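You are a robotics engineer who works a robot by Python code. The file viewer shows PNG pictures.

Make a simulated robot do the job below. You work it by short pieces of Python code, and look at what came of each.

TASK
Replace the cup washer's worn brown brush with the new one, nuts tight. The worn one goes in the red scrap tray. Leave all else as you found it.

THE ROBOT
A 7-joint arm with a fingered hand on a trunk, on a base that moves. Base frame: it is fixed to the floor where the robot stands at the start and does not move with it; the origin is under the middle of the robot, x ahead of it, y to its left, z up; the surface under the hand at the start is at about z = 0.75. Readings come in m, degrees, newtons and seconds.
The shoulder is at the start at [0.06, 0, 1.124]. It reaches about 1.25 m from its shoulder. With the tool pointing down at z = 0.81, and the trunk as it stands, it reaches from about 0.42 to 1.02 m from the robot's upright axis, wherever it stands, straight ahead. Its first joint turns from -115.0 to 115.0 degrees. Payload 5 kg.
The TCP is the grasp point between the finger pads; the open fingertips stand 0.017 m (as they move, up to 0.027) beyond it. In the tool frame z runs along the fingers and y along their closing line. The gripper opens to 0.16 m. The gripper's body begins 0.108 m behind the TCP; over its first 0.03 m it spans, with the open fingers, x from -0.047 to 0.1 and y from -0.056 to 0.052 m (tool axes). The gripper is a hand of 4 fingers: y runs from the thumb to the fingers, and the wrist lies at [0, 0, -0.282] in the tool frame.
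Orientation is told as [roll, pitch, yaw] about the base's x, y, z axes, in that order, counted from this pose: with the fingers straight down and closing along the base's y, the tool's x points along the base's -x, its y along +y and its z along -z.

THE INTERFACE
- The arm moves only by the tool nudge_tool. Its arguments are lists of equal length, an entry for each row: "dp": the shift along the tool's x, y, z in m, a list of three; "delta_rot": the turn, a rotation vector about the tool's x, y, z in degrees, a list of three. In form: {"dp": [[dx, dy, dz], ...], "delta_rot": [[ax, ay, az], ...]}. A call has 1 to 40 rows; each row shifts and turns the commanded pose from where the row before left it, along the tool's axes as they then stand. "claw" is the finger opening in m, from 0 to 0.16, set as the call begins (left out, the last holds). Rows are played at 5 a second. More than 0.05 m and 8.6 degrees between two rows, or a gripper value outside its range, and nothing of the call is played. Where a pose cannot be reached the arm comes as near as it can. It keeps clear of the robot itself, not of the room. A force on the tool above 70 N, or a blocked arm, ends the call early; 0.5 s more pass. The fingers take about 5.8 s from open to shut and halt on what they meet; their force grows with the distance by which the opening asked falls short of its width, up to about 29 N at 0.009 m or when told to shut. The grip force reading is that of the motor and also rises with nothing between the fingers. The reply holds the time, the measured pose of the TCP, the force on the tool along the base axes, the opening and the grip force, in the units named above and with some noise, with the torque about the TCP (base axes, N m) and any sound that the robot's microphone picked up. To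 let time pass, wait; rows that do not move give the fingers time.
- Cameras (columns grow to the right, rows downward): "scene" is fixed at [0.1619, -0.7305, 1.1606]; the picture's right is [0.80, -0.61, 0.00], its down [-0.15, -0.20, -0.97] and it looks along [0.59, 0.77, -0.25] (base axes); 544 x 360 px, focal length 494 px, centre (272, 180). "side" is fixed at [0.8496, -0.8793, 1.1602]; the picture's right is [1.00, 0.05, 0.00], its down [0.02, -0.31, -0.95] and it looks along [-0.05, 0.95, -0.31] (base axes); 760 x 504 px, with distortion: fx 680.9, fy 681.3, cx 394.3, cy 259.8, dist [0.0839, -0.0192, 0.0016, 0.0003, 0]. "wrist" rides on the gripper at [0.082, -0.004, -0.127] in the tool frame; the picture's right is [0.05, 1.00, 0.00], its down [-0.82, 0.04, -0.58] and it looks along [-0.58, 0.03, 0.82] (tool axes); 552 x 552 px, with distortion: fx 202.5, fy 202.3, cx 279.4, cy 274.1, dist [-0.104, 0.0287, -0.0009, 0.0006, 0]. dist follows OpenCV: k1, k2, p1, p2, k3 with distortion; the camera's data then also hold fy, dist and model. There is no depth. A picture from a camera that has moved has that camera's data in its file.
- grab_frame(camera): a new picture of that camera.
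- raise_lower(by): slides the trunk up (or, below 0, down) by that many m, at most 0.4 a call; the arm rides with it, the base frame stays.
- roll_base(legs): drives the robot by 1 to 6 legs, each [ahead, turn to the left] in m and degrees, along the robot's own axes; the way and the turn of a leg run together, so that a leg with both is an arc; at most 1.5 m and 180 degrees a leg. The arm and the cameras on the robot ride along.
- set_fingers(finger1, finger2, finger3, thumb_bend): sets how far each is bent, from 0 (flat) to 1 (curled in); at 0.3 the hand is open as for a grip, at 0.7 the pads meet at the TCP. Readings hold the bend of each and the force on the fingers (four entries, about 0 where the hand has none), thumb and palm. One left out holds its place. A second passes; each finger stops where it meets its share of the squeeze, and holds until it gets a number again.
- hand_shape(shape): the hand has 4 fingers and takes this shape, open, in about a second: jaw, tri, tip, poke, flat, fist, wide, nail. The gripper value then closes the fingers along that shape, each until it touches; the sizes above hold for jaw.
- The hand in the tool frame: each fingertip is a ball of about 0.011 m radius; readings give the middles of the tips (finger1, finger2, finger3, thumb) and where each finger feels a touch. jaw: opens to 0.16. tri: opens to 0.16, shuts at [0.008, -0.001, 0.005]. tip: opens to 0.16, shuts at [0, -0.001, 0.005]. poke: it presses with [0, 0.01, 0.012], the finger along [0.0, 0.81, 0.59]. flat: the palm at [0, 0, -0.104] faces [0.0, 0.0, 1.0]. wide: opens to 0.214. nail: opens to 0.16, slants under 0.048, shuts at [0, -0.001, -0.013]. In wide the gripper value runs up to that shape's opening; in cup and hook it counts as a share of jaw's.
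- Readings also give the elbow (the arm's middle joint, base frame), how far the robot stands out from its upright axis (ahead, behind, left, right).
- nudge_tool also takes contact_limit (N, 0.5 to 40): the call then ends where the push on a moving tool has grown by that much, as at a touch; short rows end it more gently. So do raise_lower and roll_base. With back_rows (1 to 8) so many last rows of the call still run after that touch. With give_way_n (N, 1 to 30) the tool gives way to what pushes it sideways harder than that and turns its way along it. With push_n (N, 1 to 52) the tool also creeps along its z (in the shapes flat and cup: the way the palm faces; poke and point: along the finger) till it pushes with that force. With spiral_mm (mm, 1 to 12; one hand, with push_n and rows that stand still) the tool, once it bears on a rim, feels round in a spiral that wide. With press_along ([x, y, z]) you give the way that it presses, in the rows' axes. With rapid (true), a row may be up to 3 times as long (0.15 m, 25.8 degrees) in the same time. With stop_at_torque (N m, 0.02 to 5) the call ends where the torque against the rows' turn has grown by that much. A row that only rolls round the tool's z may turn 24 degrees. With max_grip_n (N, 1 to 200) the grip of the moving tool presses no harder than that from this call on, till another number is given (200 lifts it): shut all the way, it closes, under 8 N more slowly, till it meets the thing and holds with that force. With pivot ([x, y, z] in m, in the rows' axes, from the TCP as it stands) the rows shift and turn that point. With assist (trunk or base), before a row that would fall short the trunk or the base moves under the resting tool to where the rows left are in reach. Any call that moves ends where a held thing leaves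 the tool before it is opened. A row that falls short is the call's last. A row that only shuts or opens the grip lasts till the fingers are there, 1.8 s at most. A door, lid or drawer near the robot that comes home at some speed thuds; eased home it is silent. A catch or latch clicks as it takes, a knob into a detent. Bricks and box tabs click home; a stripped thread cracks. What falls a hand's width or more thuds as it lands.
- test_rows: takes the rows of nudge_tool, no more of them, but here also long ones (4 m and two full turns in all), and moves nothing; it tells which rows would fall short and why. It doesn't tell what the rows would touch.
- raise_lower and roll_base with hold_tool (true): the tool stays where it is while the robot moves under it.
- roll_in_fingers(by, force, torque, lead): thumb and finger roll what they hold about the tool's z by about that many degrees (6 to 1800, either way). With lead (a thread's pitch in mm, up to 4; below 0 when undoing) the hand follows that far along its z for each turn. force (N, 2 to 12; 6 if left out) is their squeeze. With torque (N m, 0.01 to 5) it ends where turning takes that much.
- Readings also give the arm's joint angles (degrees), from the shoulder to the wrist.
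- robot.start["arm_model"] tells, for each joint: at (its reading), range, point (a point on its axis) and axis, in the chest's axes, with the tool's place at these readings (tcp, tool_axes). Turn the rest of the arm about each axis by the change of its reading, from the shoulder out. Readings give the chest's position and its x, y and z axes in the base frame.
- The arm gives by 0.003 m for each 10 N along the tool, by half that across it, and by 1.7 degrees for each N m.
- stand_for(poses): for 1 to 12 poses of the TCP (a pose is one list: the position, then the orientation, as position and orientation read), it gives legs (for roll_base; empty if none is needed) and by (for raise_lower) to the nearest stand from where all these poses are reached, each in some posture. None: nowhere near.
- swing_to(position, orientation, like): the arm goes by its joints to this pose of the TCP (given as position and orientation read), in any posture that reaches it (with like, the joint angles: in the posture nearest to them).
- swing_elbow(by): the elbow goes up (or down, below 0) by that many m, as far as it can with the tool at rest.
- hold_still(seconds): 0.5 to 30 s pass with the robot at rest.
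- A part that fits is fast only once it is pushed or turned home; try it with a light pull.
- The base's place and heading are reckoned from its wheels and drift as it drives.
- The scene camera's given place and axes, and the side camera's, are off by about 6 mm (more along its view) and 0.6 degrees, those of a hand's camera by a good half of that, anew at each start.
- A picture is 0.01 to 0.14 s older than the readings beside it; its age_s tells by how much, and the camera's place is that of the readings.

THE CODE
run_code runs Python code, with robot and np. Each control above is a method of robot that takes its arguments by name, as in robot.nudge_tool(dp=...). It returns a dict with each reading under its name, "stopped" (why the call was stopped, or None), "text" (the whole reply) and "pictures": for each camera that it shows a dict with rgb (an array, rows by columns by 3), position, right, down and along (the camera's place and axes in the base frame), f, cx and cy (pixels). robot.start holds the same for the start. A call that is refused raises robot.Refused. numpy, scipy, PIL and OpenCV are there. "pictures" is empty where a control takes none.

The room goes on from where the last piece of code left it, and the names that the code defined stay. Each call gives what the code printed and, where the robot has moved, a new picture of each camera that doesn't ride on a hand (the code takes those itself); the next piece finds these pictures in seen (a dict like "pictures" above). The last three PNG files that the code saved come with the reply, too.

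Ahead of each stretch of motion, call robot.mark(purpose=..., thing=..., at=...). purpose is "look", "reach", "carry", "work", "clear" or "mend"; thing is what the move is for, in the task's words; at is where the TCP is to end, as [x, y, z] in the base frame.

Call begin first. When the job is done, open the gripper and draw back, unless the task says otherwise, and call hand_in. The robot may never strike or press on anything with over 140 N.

Request:
begin()

```text
The code runs in /workdir/runs/start0.
time: 0.0
position: [0.4828, 0.4197, 1.031]
orientation: [0.0, 0.0, -0.1]
force: [0.0, 0.7, -0.4]
torque: [0.02, -0.05, -0.01]
width: 0.16
gripper_force: 0.0
shape: jaw
bend: [0.3, 0.3, 0.3, 0.3]
finger forces: [0.0, 0.1, 0.0, 0.0, 0.1, 0.0]
fingertips: [[0.0297, 0.0904, 0.0069], [-0.0006, 0.0896, 0.0066], [-0.0293, 0.0901, 0.0065], [-0.0008, -0.0923, 0.0034]]
joint angles: [-17.2, 23.7, 34.1, 109.8, -16.7, 51.5, -30.4]
elbow: [0.2741, 0.0942, 1.5683]
trunk travel left (down, up): [-0.479, 0.511]
robot x, y, heading: [-0.0002, -0.0003, 0.2]
stands out: [0.546, 0.31, 0.522, 0.35]
chest position: [0.001, 0.0017, 1.1244]
chest axes: [[1.0, 0.0, -0.0001], [0.0, 1.0, -0.0002], [0.0001, 0.0002, 1.0]]
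at 0 s; pictures: scene, side
```

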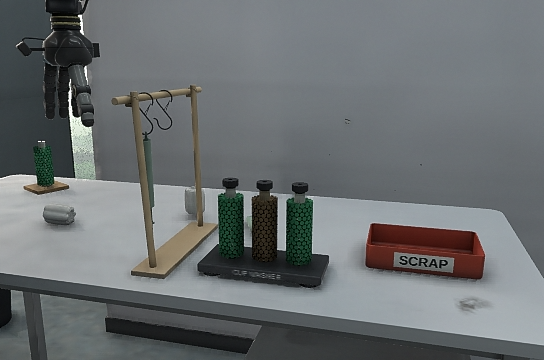

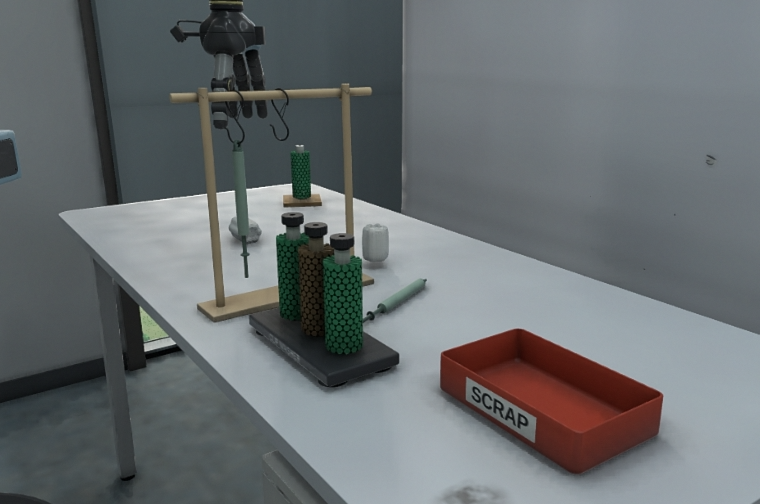

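```python
from PIL import Image
import cv2, json
st=robot.start
print({k:v for k,v in st.items() if k not in('pictures','text')})
for k,p in st['pictures'].items():
    print(k,{a:b for a,b in p.items() if a!='rgb'})
w=robot.grab_frame(camera='wrist')
print(w['text'])
pw=w['pictures']['wrist']
print({a:b for a,b in pw.items() if a!='rgb'})
def crop(p,box,s,name):
    im=Image.fromarray(p['rgb'] if isinstance(p,dict) else p).crop(box)
    im=im.resize((int(im.width*s),int(im.height*s)),Image.BICUBIC); im.save(name)
crop(pw,(0,0,552,552),2,'w.png')
crop(st['pictures']['scene'],(180,160,350,300),6,'a.png')
crop(st['pictures']['side'],(230,190,430,400),5,'b.png')
```

```text
{'stopped': None, 'time': 0.0, 'position': [0.4828, 0.4197, 1.031], 'orientation': [0.0, 0.0, -0.1], 'force': [0.0, 0.7, -0.4], 'torque': [0.02, -0.05, -0.01], 'width': 0.16, 'gripper_force': 0.0, 'shape': 'jaw', 'bend': [0.3, 0.3, 0.3, 0.3], 'finger forces': [0.0, 0.1, 0.0, 0.0, 0.1, 0.0], 'fingertips': [[0.0297, 0.0904, 0.0069], [-0.0006, 0.0896, 0.0066], [-0.0293, 0.0901, 0.0065], [-0.0008, -0.0923, 0.0034]], 'joint angles': [-17.2, 23.7, 34.1, 109.8, -16.7, 51.5, -30.4], 'elbow': [0.2741, 0.0942, 1.5683], 'trunk travel left (down, up)': [-0.479, 0.511], 'robot x, y, heading': [-0.0002, -0.0003, 0.2], 'stands out': [0.546, 0.31, 0.522, 0.35], 'chest position': [0.001, 0.0017, 1.1244], 'chest axes': [[1.0, 0.0, -0.0001], [0.0, 1.0, -0.0002], [0.0001, 0.0002, 1.0]], 'arm_model': {'at': [-17.19, 23.69, 34.13, 109.81, -16.75, 51.46, -30.37], 'range': [[-112.0, 112.0], [-18.0, 155.0], [-147.0, 147.0], [2.0, 147.0], [-164.0, 164.0], [-115.0, 115.0], [-172.0, 172.0]], 'point': [[0.0599, -0.0002, -0.0999], [0.0599, -0.0002, 0.0001], [0.1174, 0.0175, 0.1372], [0.2756, 0.0918, 0.4429], [0.3576, 0.2073, 0.3834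], [0.4815, 0.4188, 0.1882], [0.4815, 0.4188, 0.1182]], 'axis': [[0.0001, 0.0002, -1.0], [-0.2956, 0.9553, 0.0002], [0.3837, 0.1186, 0.9158], [-0.7356, 0.6388, 0.2255], [0.3952, 0.675, -0.623], [-0.8629, 0.5053, 0.0001], [0.0, 0.0002, -1.0]], 'slides': [False, False, False, False, False, False, False], 'tcp': [0.4815, 0.4188, -0.0936], 'tool_axes': [[-1.0, -0.0002, 0.0], [-0.0002, 1.0, 0.0002], [0.0, 0.0002, -1.0]]}}
scene {'position': array([ 0.1619, -0.7305,  1.1606]), 'right': array([ 0.7953, -0.6062,  0.    ]), 'down': array([-0.1526, -0.2002, -0.9678]), 'along': array([ 0.5867,  0.7697, -0.2518]), 'f': 494.5, 'cx': 272.0, 'cy': 180.0, 'age_s': 0.119}
wrist {'position': array([0.3988, 0.4151, 1.1563]), 'right': array([-5.210e-02,  9.987e-01, -2.000e-04]), 'down': array([0.8156, 0.0426, 0.577 ]), 'along': array([ 0.5763,  0.0298, -0.8167]), 'f': 202.5, 'cx': 279.4, 'cy': 274.1, 'fy': 202.3, 'dist': array([-0.104 ,  0.0287, -0.0009,  0.0006,  0.    ]), 'model': 'radial', 'age_s': 0.127}
side {'position': array([ 0.8496, -0.8793,  1.1602]), 'right': array([0.9985, 0.0544, 0.    ]), 'down': array([ 0.0168, -0.3087, -0.951 ]), 'along': array([-0.0517,  0.9496, -0.3092]), 'f': 680.9, 'cx': 394.3, 'cy': 259.8, 'fy': 681.3, 'dist': array([ 0.0839, -0.0192,  0.0016,  0.0003,  0.    ]), 'model': 'radial', 'age_s': 0.128}
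taken
{'position': array([0.3988, 0.4151, 1.1563]), 'right': array([-5.210e-02,  9.987e-01, -2.000e-04]), 'down': array([0.8156, 0.0426, 0.577 ]), 'along': array([ 0.5763,  0.0298, -0.8167]), 'f': 202.5, 'cx': 279.4, 'cy': 274.1, 'fy': 202.3, 'dist': array([-0.104 ,  0.0287, -0.0009,  0.0006,  0.    ]), 'model': 'radial', 'age_s': 0.127}
at 0 s; pictures: w.png, a.png, b.png
```

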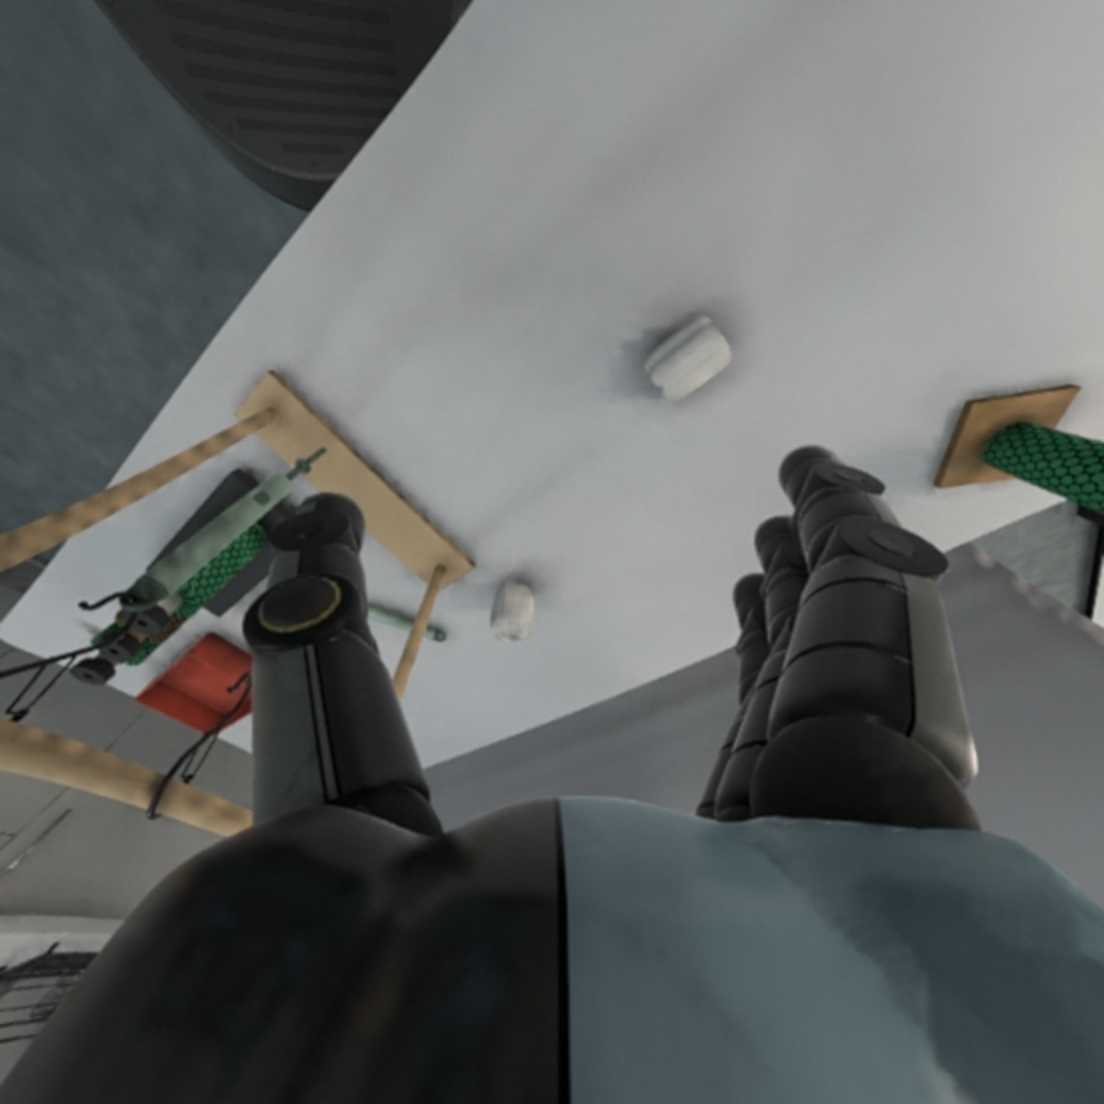

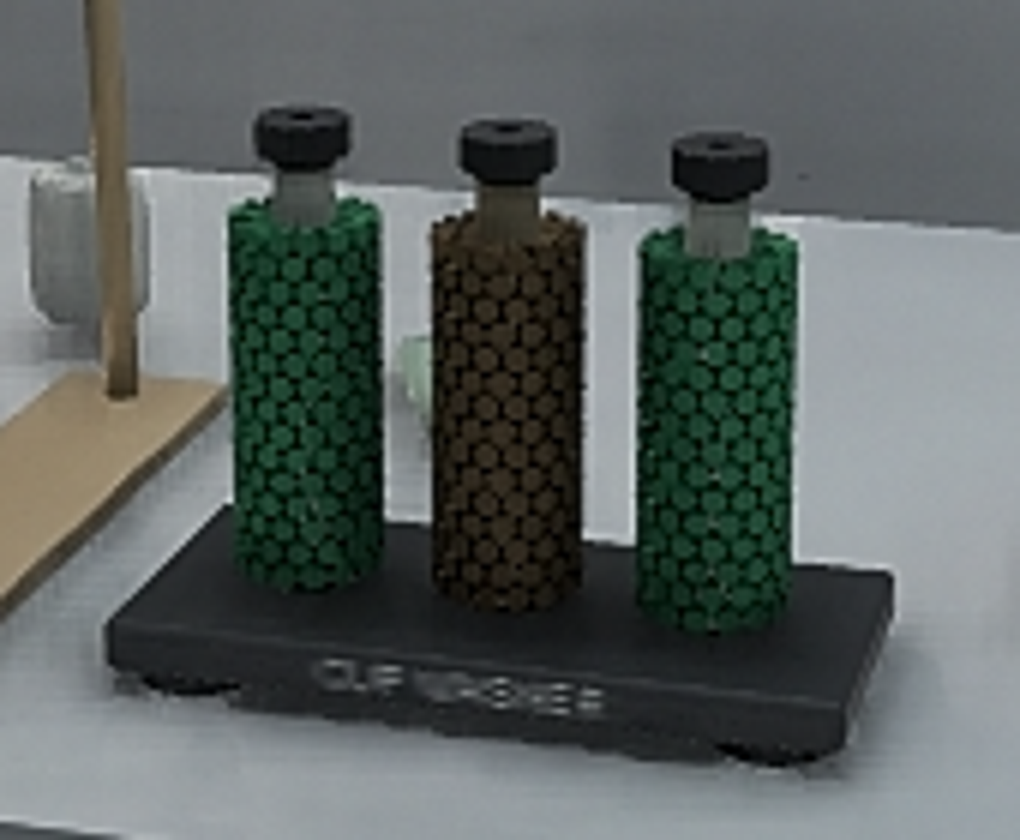

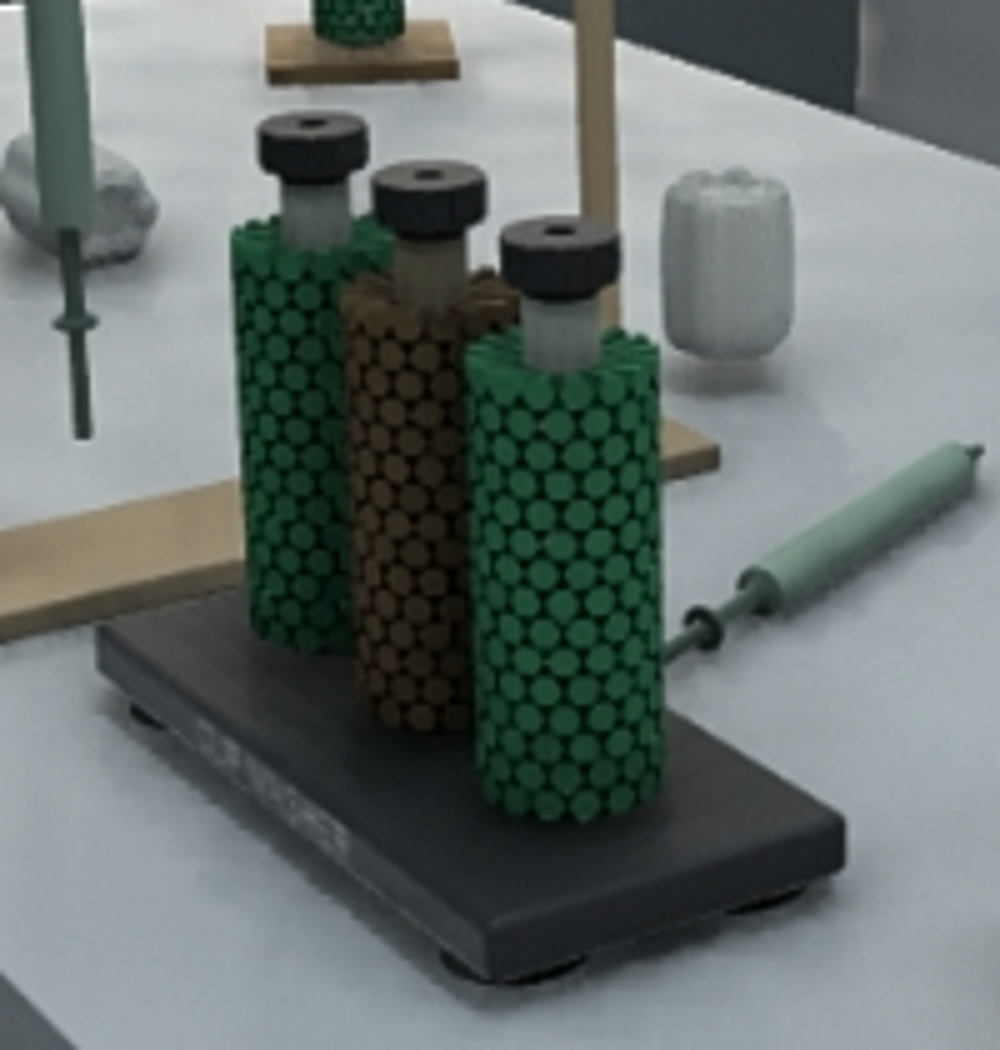

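```python
from scipy.spatial.transform import Rotation as Rot
def K(p): return np.array([[p['f'],0,p['cx']],[0,p.get('fy',p['f']),p['cy']],[0,0,1.]])
def D(p): return np.array(p.get('dist',np.zeros(5)),float)
def Rc(p): return np.array([p['right'],p['down'],p['along']],float).T
def ray(p,uv):
    n=cv2.undistortPointsIter(np.array([[uv]],float),K(p),D(p),None,None,(cv2.TERM_CRITERIA_COUNT|cv2.TERM_CRITERIA_EPS,100,1e-9))[0,0]
    d=Rc(p)@np.array([n[0],n[1],1]); return np.array(p['position'],float),d/np.linalg.norm(d)
def proj(p,X):
    X=np.atleast_2d(np.array(X,float)); c=(X-p['position'])@Rc(p)
    return cv2.projectPoints(c,np.zeros(3),np.zeros(3),K(p),D(p))[0][:,0,:]
def tri(*obs):
    A=np.zeros((3,3));b=np.zeros(3);rs=[]
    for p,uv in obs:
        o,d=ray(p,uv);M=np.eye(3)-np.outer(d,d);A+=M;b+=M@o;rs.append((o,M))
    X=np.linalg.solve(A,b); return X,[round(float(np.linalg.norm(M@(X-o))),4) for o,M in rs]
def onz(p,uv,z):
    o,d=ray(p,uv); return o+d*(z-o[2])/d[2]
def avg(cam,n=8):
    fr=[robot.grab_frame(camera=cam)['pictures'][cam] for i in range(n)]
    p=dict(fr[-1]); p['rgb']=np.mean([f['rgb'].astype(float) for f in fr],0).round().astype(np.uint8); 
    for k in ('position','right','down','along'): p[k]=np.mean([f[k] for f in fr],0)
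    return p
from PIL import ImageDraw
def gcrop(p,box,s,name,step=10,gain=1.0,pts=None,gamma=1.0):
    a=(p['rgb'] if isinstance(p,dict) else p).astype(float)
    a=np.clip(255*(a*gain/255)**gamma,0,255).astype(np.uint8)
    im=Image.fromarray(a).crop(box)
    im=im.resize((int(im.width*s),int(im.height*s)),Image.BICUBIC); d=ImageDraw.Draw(im)
    for x in range((box[0]//step+1)*step,box[2],step):
        X=(x-box[0]+.5)*s; d.line([X,0,X,8],fill='yellow'); d.text((X-8,10),str(x),fill='yellow')
    for y in range((box[1]//step+1)*step,box[3],step):
        Y=(y-box[1]+.5)*s; d.line([0,Y,8,Y],fill='yellow'); d.text((10,Y-5),str(y),fill='yellow')
    if pts is not None:
        for u,v in pts:
            X=(u-box[0]+.5)*s;Y=(v-box[1]+.5)*s; d.ellipse([X-1.5,Y-1.5,X+1.5,Y+1.5],fill='red')
    im.save(name); return im
S0=avg('scene');D0=avg('side');W0=avg('wrist')
gcrop(S0,(0,120,100,240),9,'a.png')
gcrop(D0,(260,130,340,220),11,'b.png')
gcrop(S0,(205,168,325,218),10,'c.png',gamma=0.7)
```

```text
at 0 s; pictures: a.png, b.png, c.png
```

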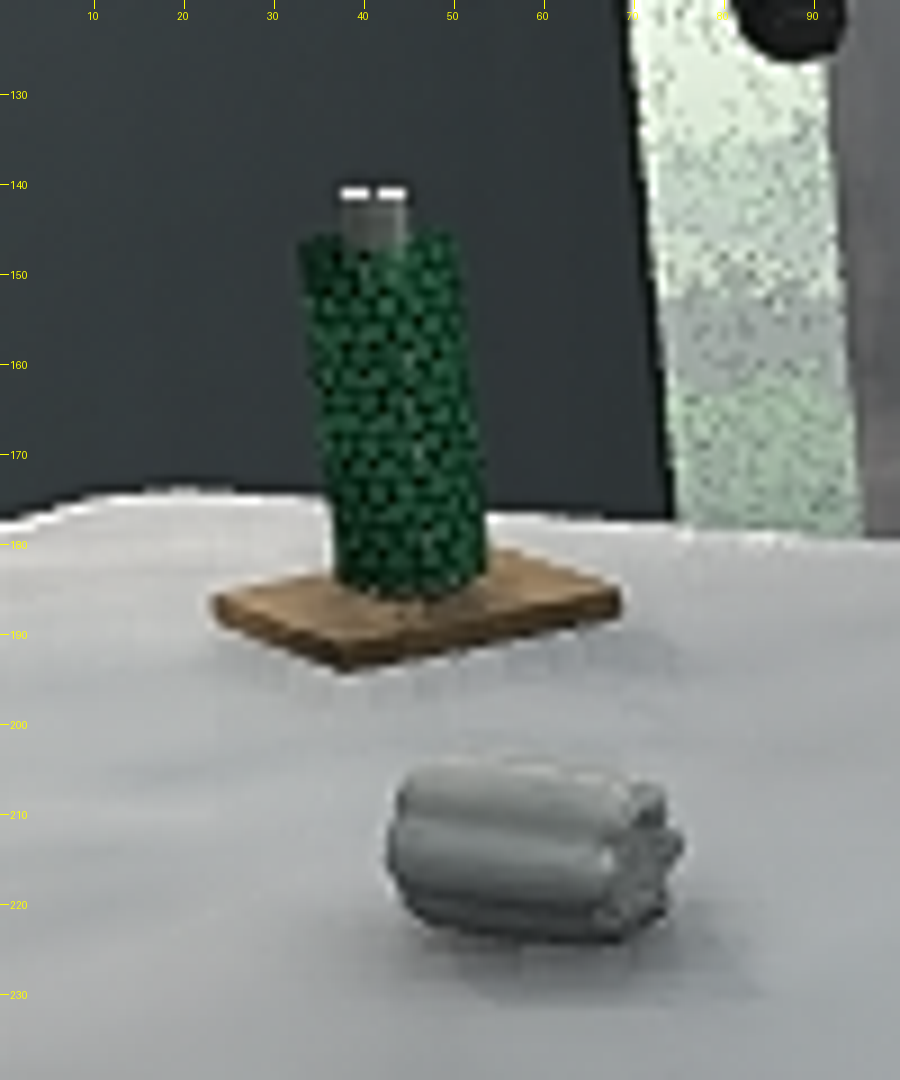

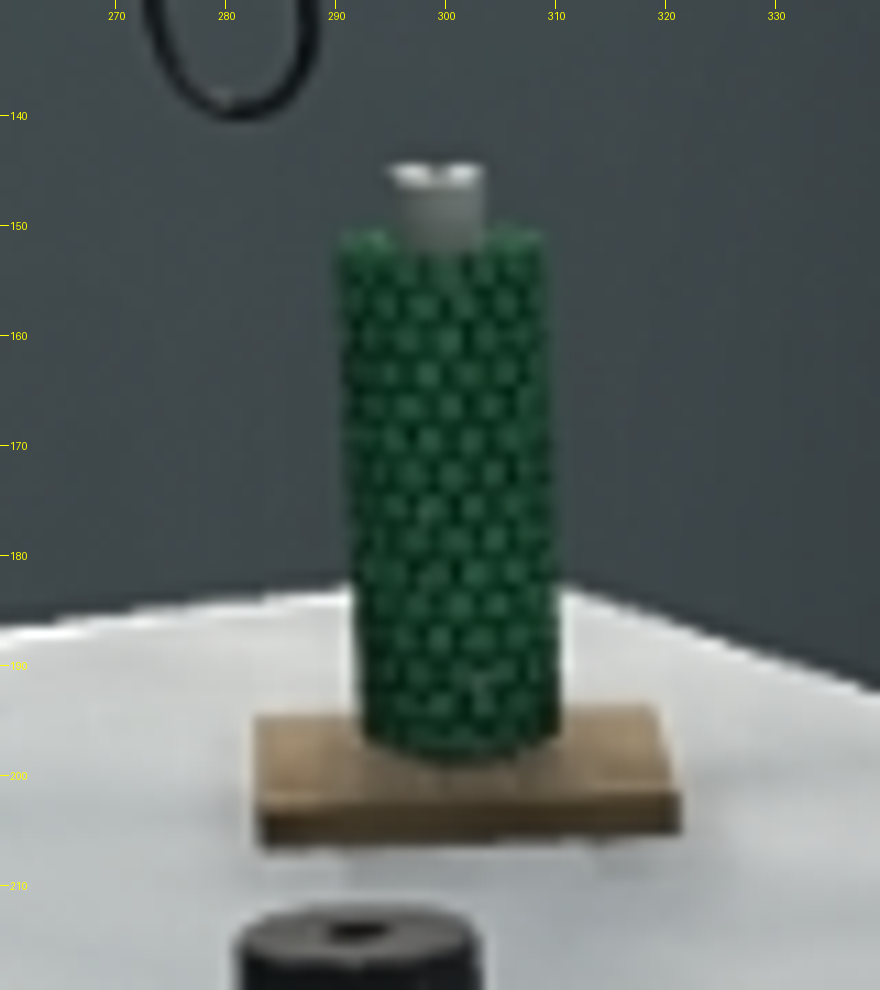

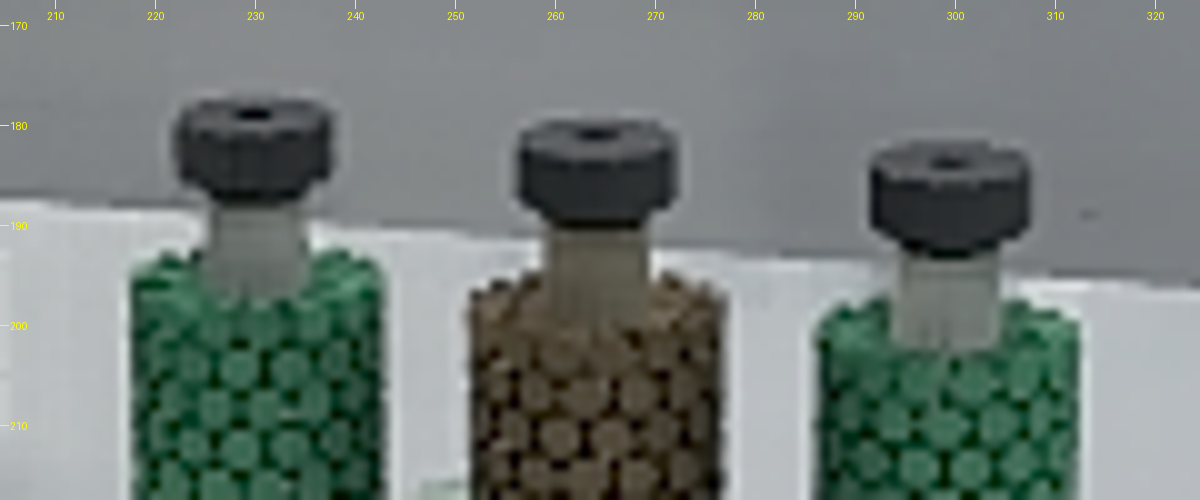

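```python
gcrop(D0,(270,205,370,275),12,'a.png',gamma=0.7)
gcrop(W0,(20,220,140,380),7,'b.png',gamma=0.7)
gcrop(W0,(452,180,552,280),9,'c.png',gamma=0.7)
```

```text
at 0 s; pictures: a.png, b.png, c.png
```

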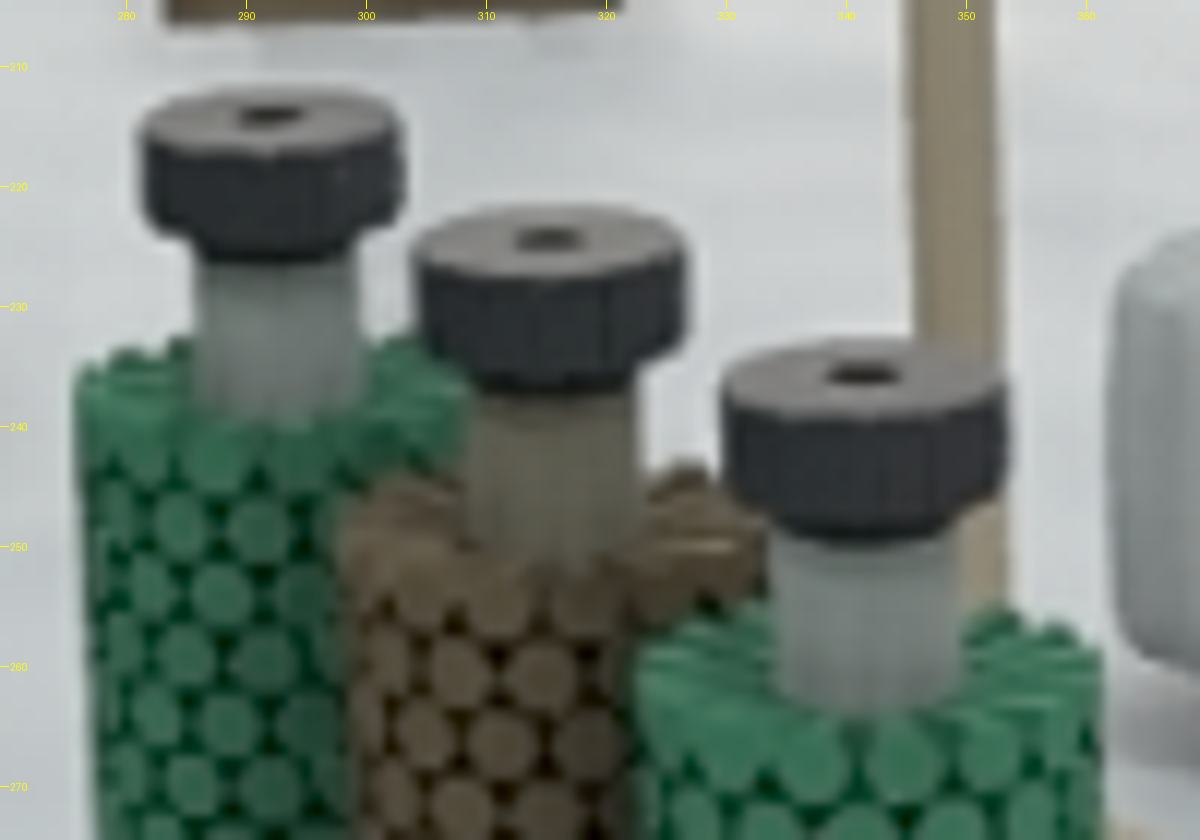

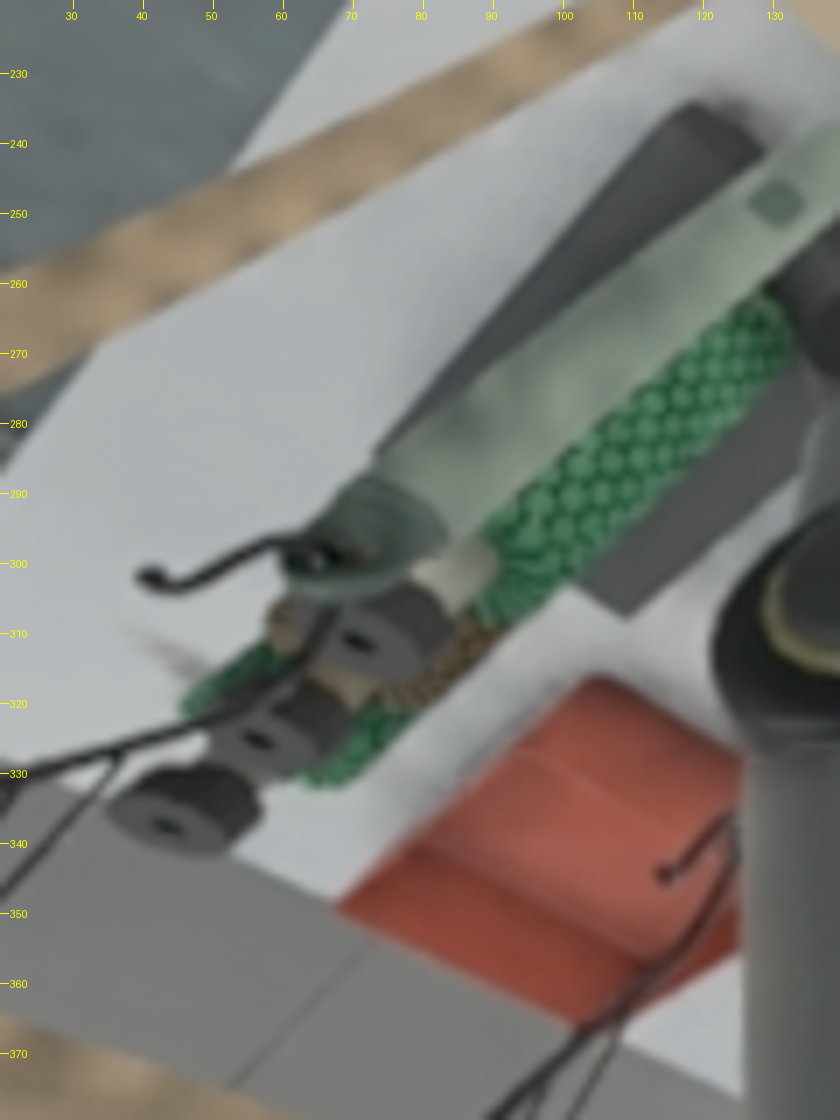

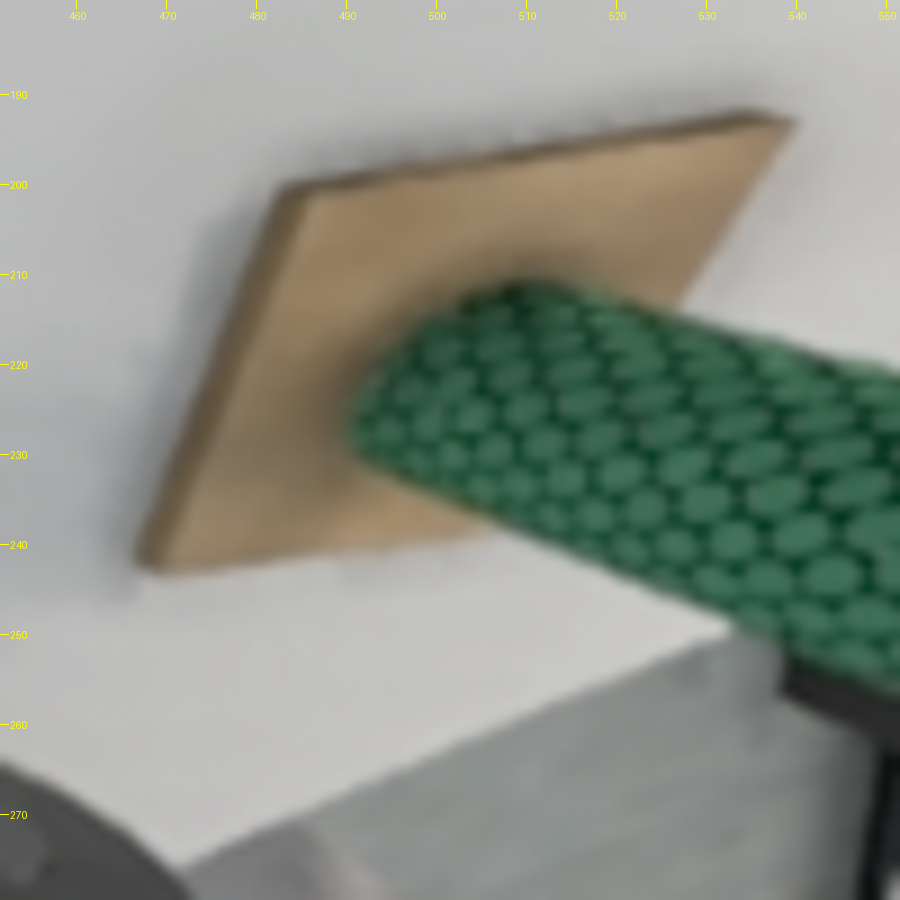

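```python
obs={'n1':dict(S=(229.9,178.8),D=(292.1,214.0),W=(70.5,310.9)),
'n2':dict(S=(264.3,180.9),D=(315.2,224.3),W=(56.5,325.1)),
'n3':dict(S=(299.4,183.8),D=(341.4,235.5),W=(43.6,337.5)),
'new':dict(S=(41.0,141.0),D=(299.2,145.3)),
'bd1':dict(S=(37.8,191.5),D=(283.1,203.0),W=(485.8,201.2)),
'bd2':dict(S=(68.6,185.0),D=(321.2,201.4),W=(470.4,243.4)),
'bd3':dict(S=(23.0,186.0),D=(282.6,194.6),W=(540.2,193.0)),
}
cams=dict(S=S0,D=D0,W=W0)
for k,o in obs.items():
    print(k,tri(*[(cams[c],uv) for c,uv in o.items()]), tri(*[(cams[c],uv) for c,uv in o.items() if c!='W']))
gcrop(S0,(100,75,340,295),5,'a.png')
gcrop(D0,(160,70,440,400),3.6,'b.png',step=20)
gcrop(W0,(0,160,300,440),4,'c.png',step=20)
```

```text
n1 (array([0.65753492, 0.05405961, 0.92367821]), [0.0012, 0.0044, 0.0049]) (array([0.65439288, 0.04873911, 0.92380766]), [0.0002, 0.0002])
n2 (array([6.99921287e-01, 6.73624638e-04, 9.23671033e-01]), [0.0012, 0.005, 0.0051]) (array([ 0.69624804, -0.00565183,  0.92415684]), [0.0004, 0.0004])
n3 (array([ 0.74200219, -0.05228358,  0.92330565]), [0.002, 0.0047, 0.0053]) (array([ 0.73809722, -0.05817633,  0.92359207]), [0.0002, 0.0002])
new (array([0.5057338 , 0.88662994, 0.89450947]), [0.0006, 0.0006]) (array([0.5057338 , 0.88662994, 0.89450947]), [0.0006, 0.0006])
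bd1 (array([0.47019643, 0.8465644 , 0.75134201]), [0.0021, 0.006, 0.006]) (array([0.46807068, 0.82956828, 0.75363909]), [0.0002, 0.0002])
bd2 (array([0.56628318, 0.87082658, 0.75153133]), [0.0032, 0.0059, 0.0063]) (array([0.56358228, 0.85272342, 0.75349702]), [0.0001, 0.0001])
bd3 (array([0.44863337, 0.94468623, 0.75158896]), [0.0028, 0.0065, 0.0068]) (array([0.44654368, 0.9251936 , 0.75389975]), [0.0001, 0.0001])
at 0 s; pictures: a.png, b.png, c.png
```

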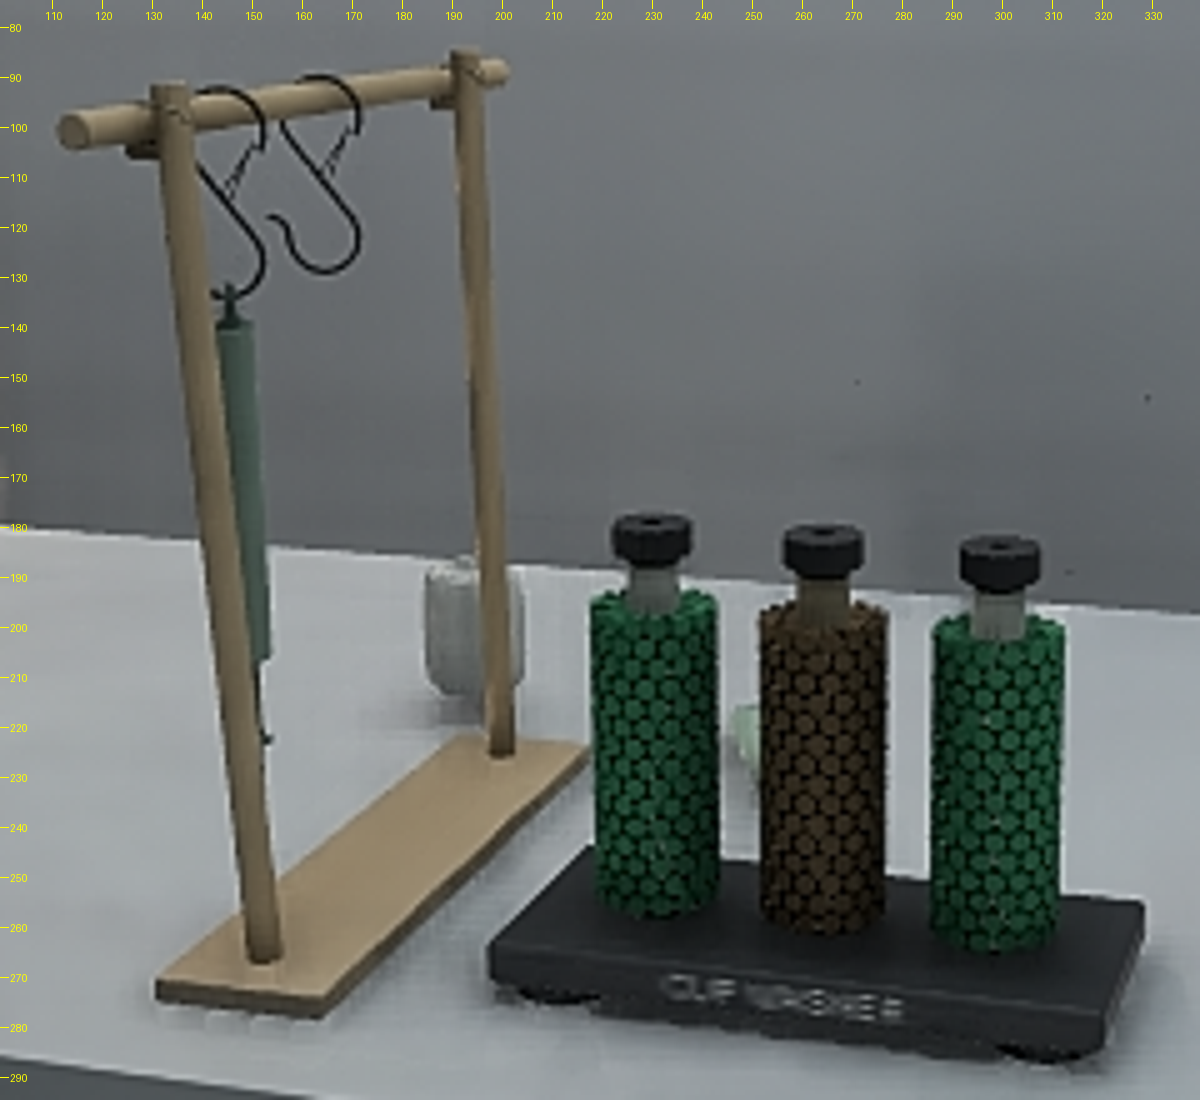

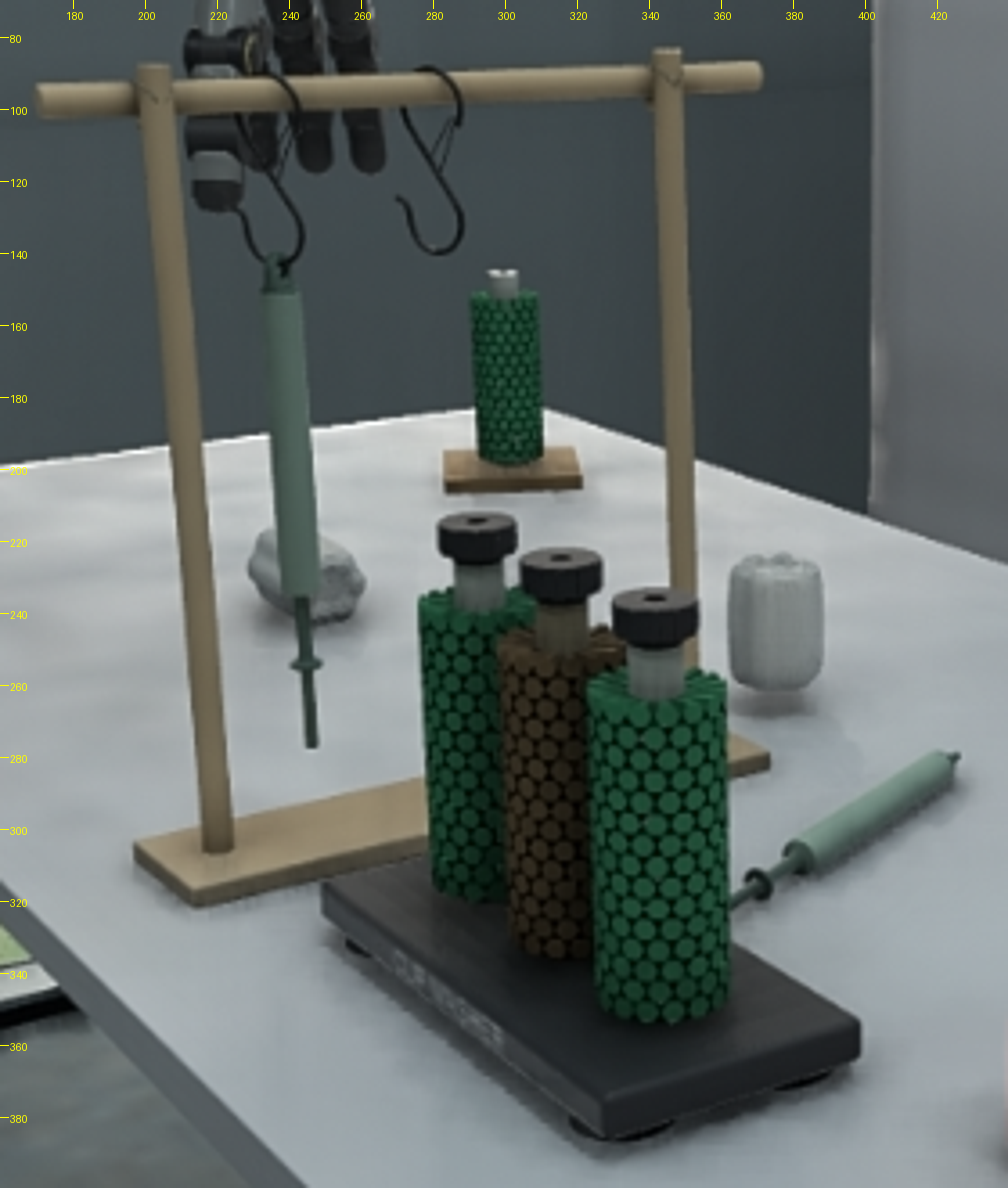

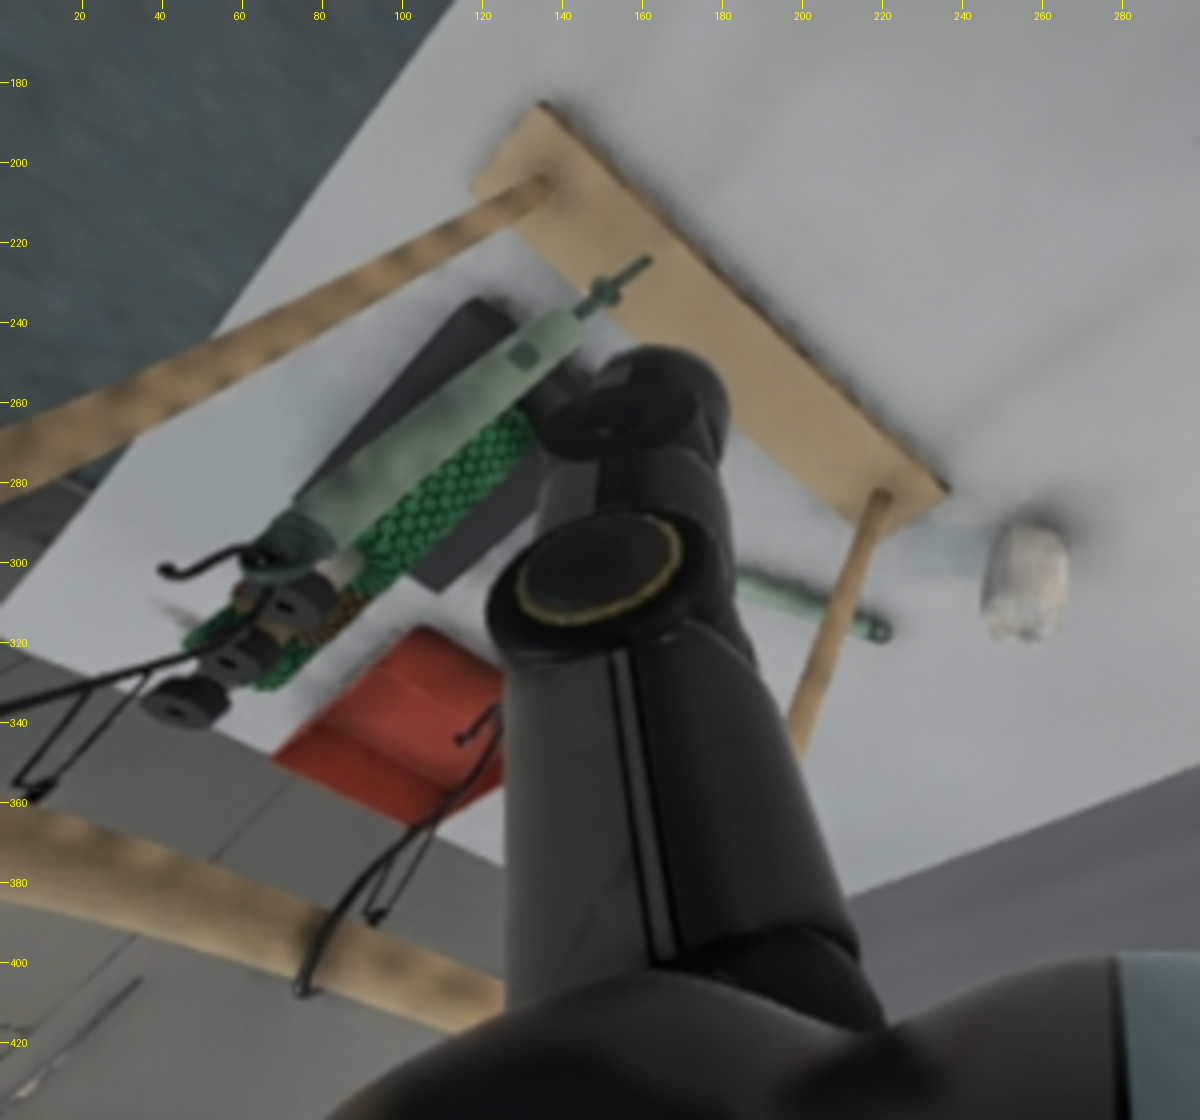

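```python
obs.update({
'rodL':dict(S=(114.3,100.8),D=(170.5,97.8)),
'rodR':dict(S=(200,88.5),D=(370.5,90.3)),
'postLtop':dict(S=(133.3,91.6),D=(202.1,87.8)),
'postRtop':dict(S=(192.4,84.4),D=(344.9,83.0)),
'postLbot':dict(S=(152.3,266.3),D=(219.7,305.5),W=(134.5,206.3)),
'rb1':dict(S=(130.7,270.7),D=(196.5,304.2),W=(133.5,185.5)),
'rb2':dict(S=(164,273.8),D=(213.5,317.0),W=(116.3,206.3)),
'wb1':dict(S=(197.1,263.2),D=(248.6,314.8)),
'wb2':dict(S=(320.2,277.4),D=(327.5,374.6)),
'wb3':dict(S=(328.6,255.2),D=(398.7,353.4),W=(109,307.8)),
})
for k,o in obs.items():
    X,r=tri(*[(cams[c],uv) for c,uv in o.items()]);print(k,X.round(4),r)
gcrop(S0,(350,200,510,320),7,'a.png')
gcrop(D0,(420,310,680,490),4.5,'b.png',step=20)
gcrop(S0,(0,0,130,135),8,'c.png',gamma=0.6)
```

```text
n1 [0.6575 0.0541 0.9237] [0.0012, 0.0044, 0.0049]
n2 [6.999e-01 7.000e-04 9.237e-01] [0.0012, 0.005, 0.0051]
n3 [ 0.742  -0.0523  0.9233] [0.002, 0.0047, 0.0053]
new [0.5057 0.8866 0.8945] [0.0006, 0.0006]
bd1 [0.4702 0.8466 0.7513] [0.0021, 0.006, 0.006]
bd2 [0.5663 0.8708 0.7515] [0.0032, 0.0059, 0.0063]
bd3 [0.4486 0.9447 0.7516] [0.0028, 0.0065, 0.0068]
rodL [0.4695 0.1257 1.076 ] [0.0013, 0.0013]
rodR [0.7441 0.3134 1.0752] [0.0006, 0.0006]
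postLtop [0.5115 0.142  1.0891] [0.001, 0.001]
postRtop [0.705  0.2775 1.0886] [0.0001, 0.0001]
postLbot [0.5202 0.1218 0.7541] [0.0028, 0.0043, 0.0067]
rb1 [0.4798 0.1314 0.7518] [0.0024, 0.0044, 0.0064]
rb2 [0.5232 0.0791 0.7524] [0.0014, 0.0041, 0.005]
wb1 [0.5804 0.0557 0.7661] [0.0006, 0.0006]
wb2 [ 0.7269 -0.1323  0.7671] [0.0007, 0.0007]
wb3 [ 0.8154 -0.0601  0.7641] [0.0025, 0.0046, 0.0053]
at 0 s; pictures: a.png, b.png, c.png
```

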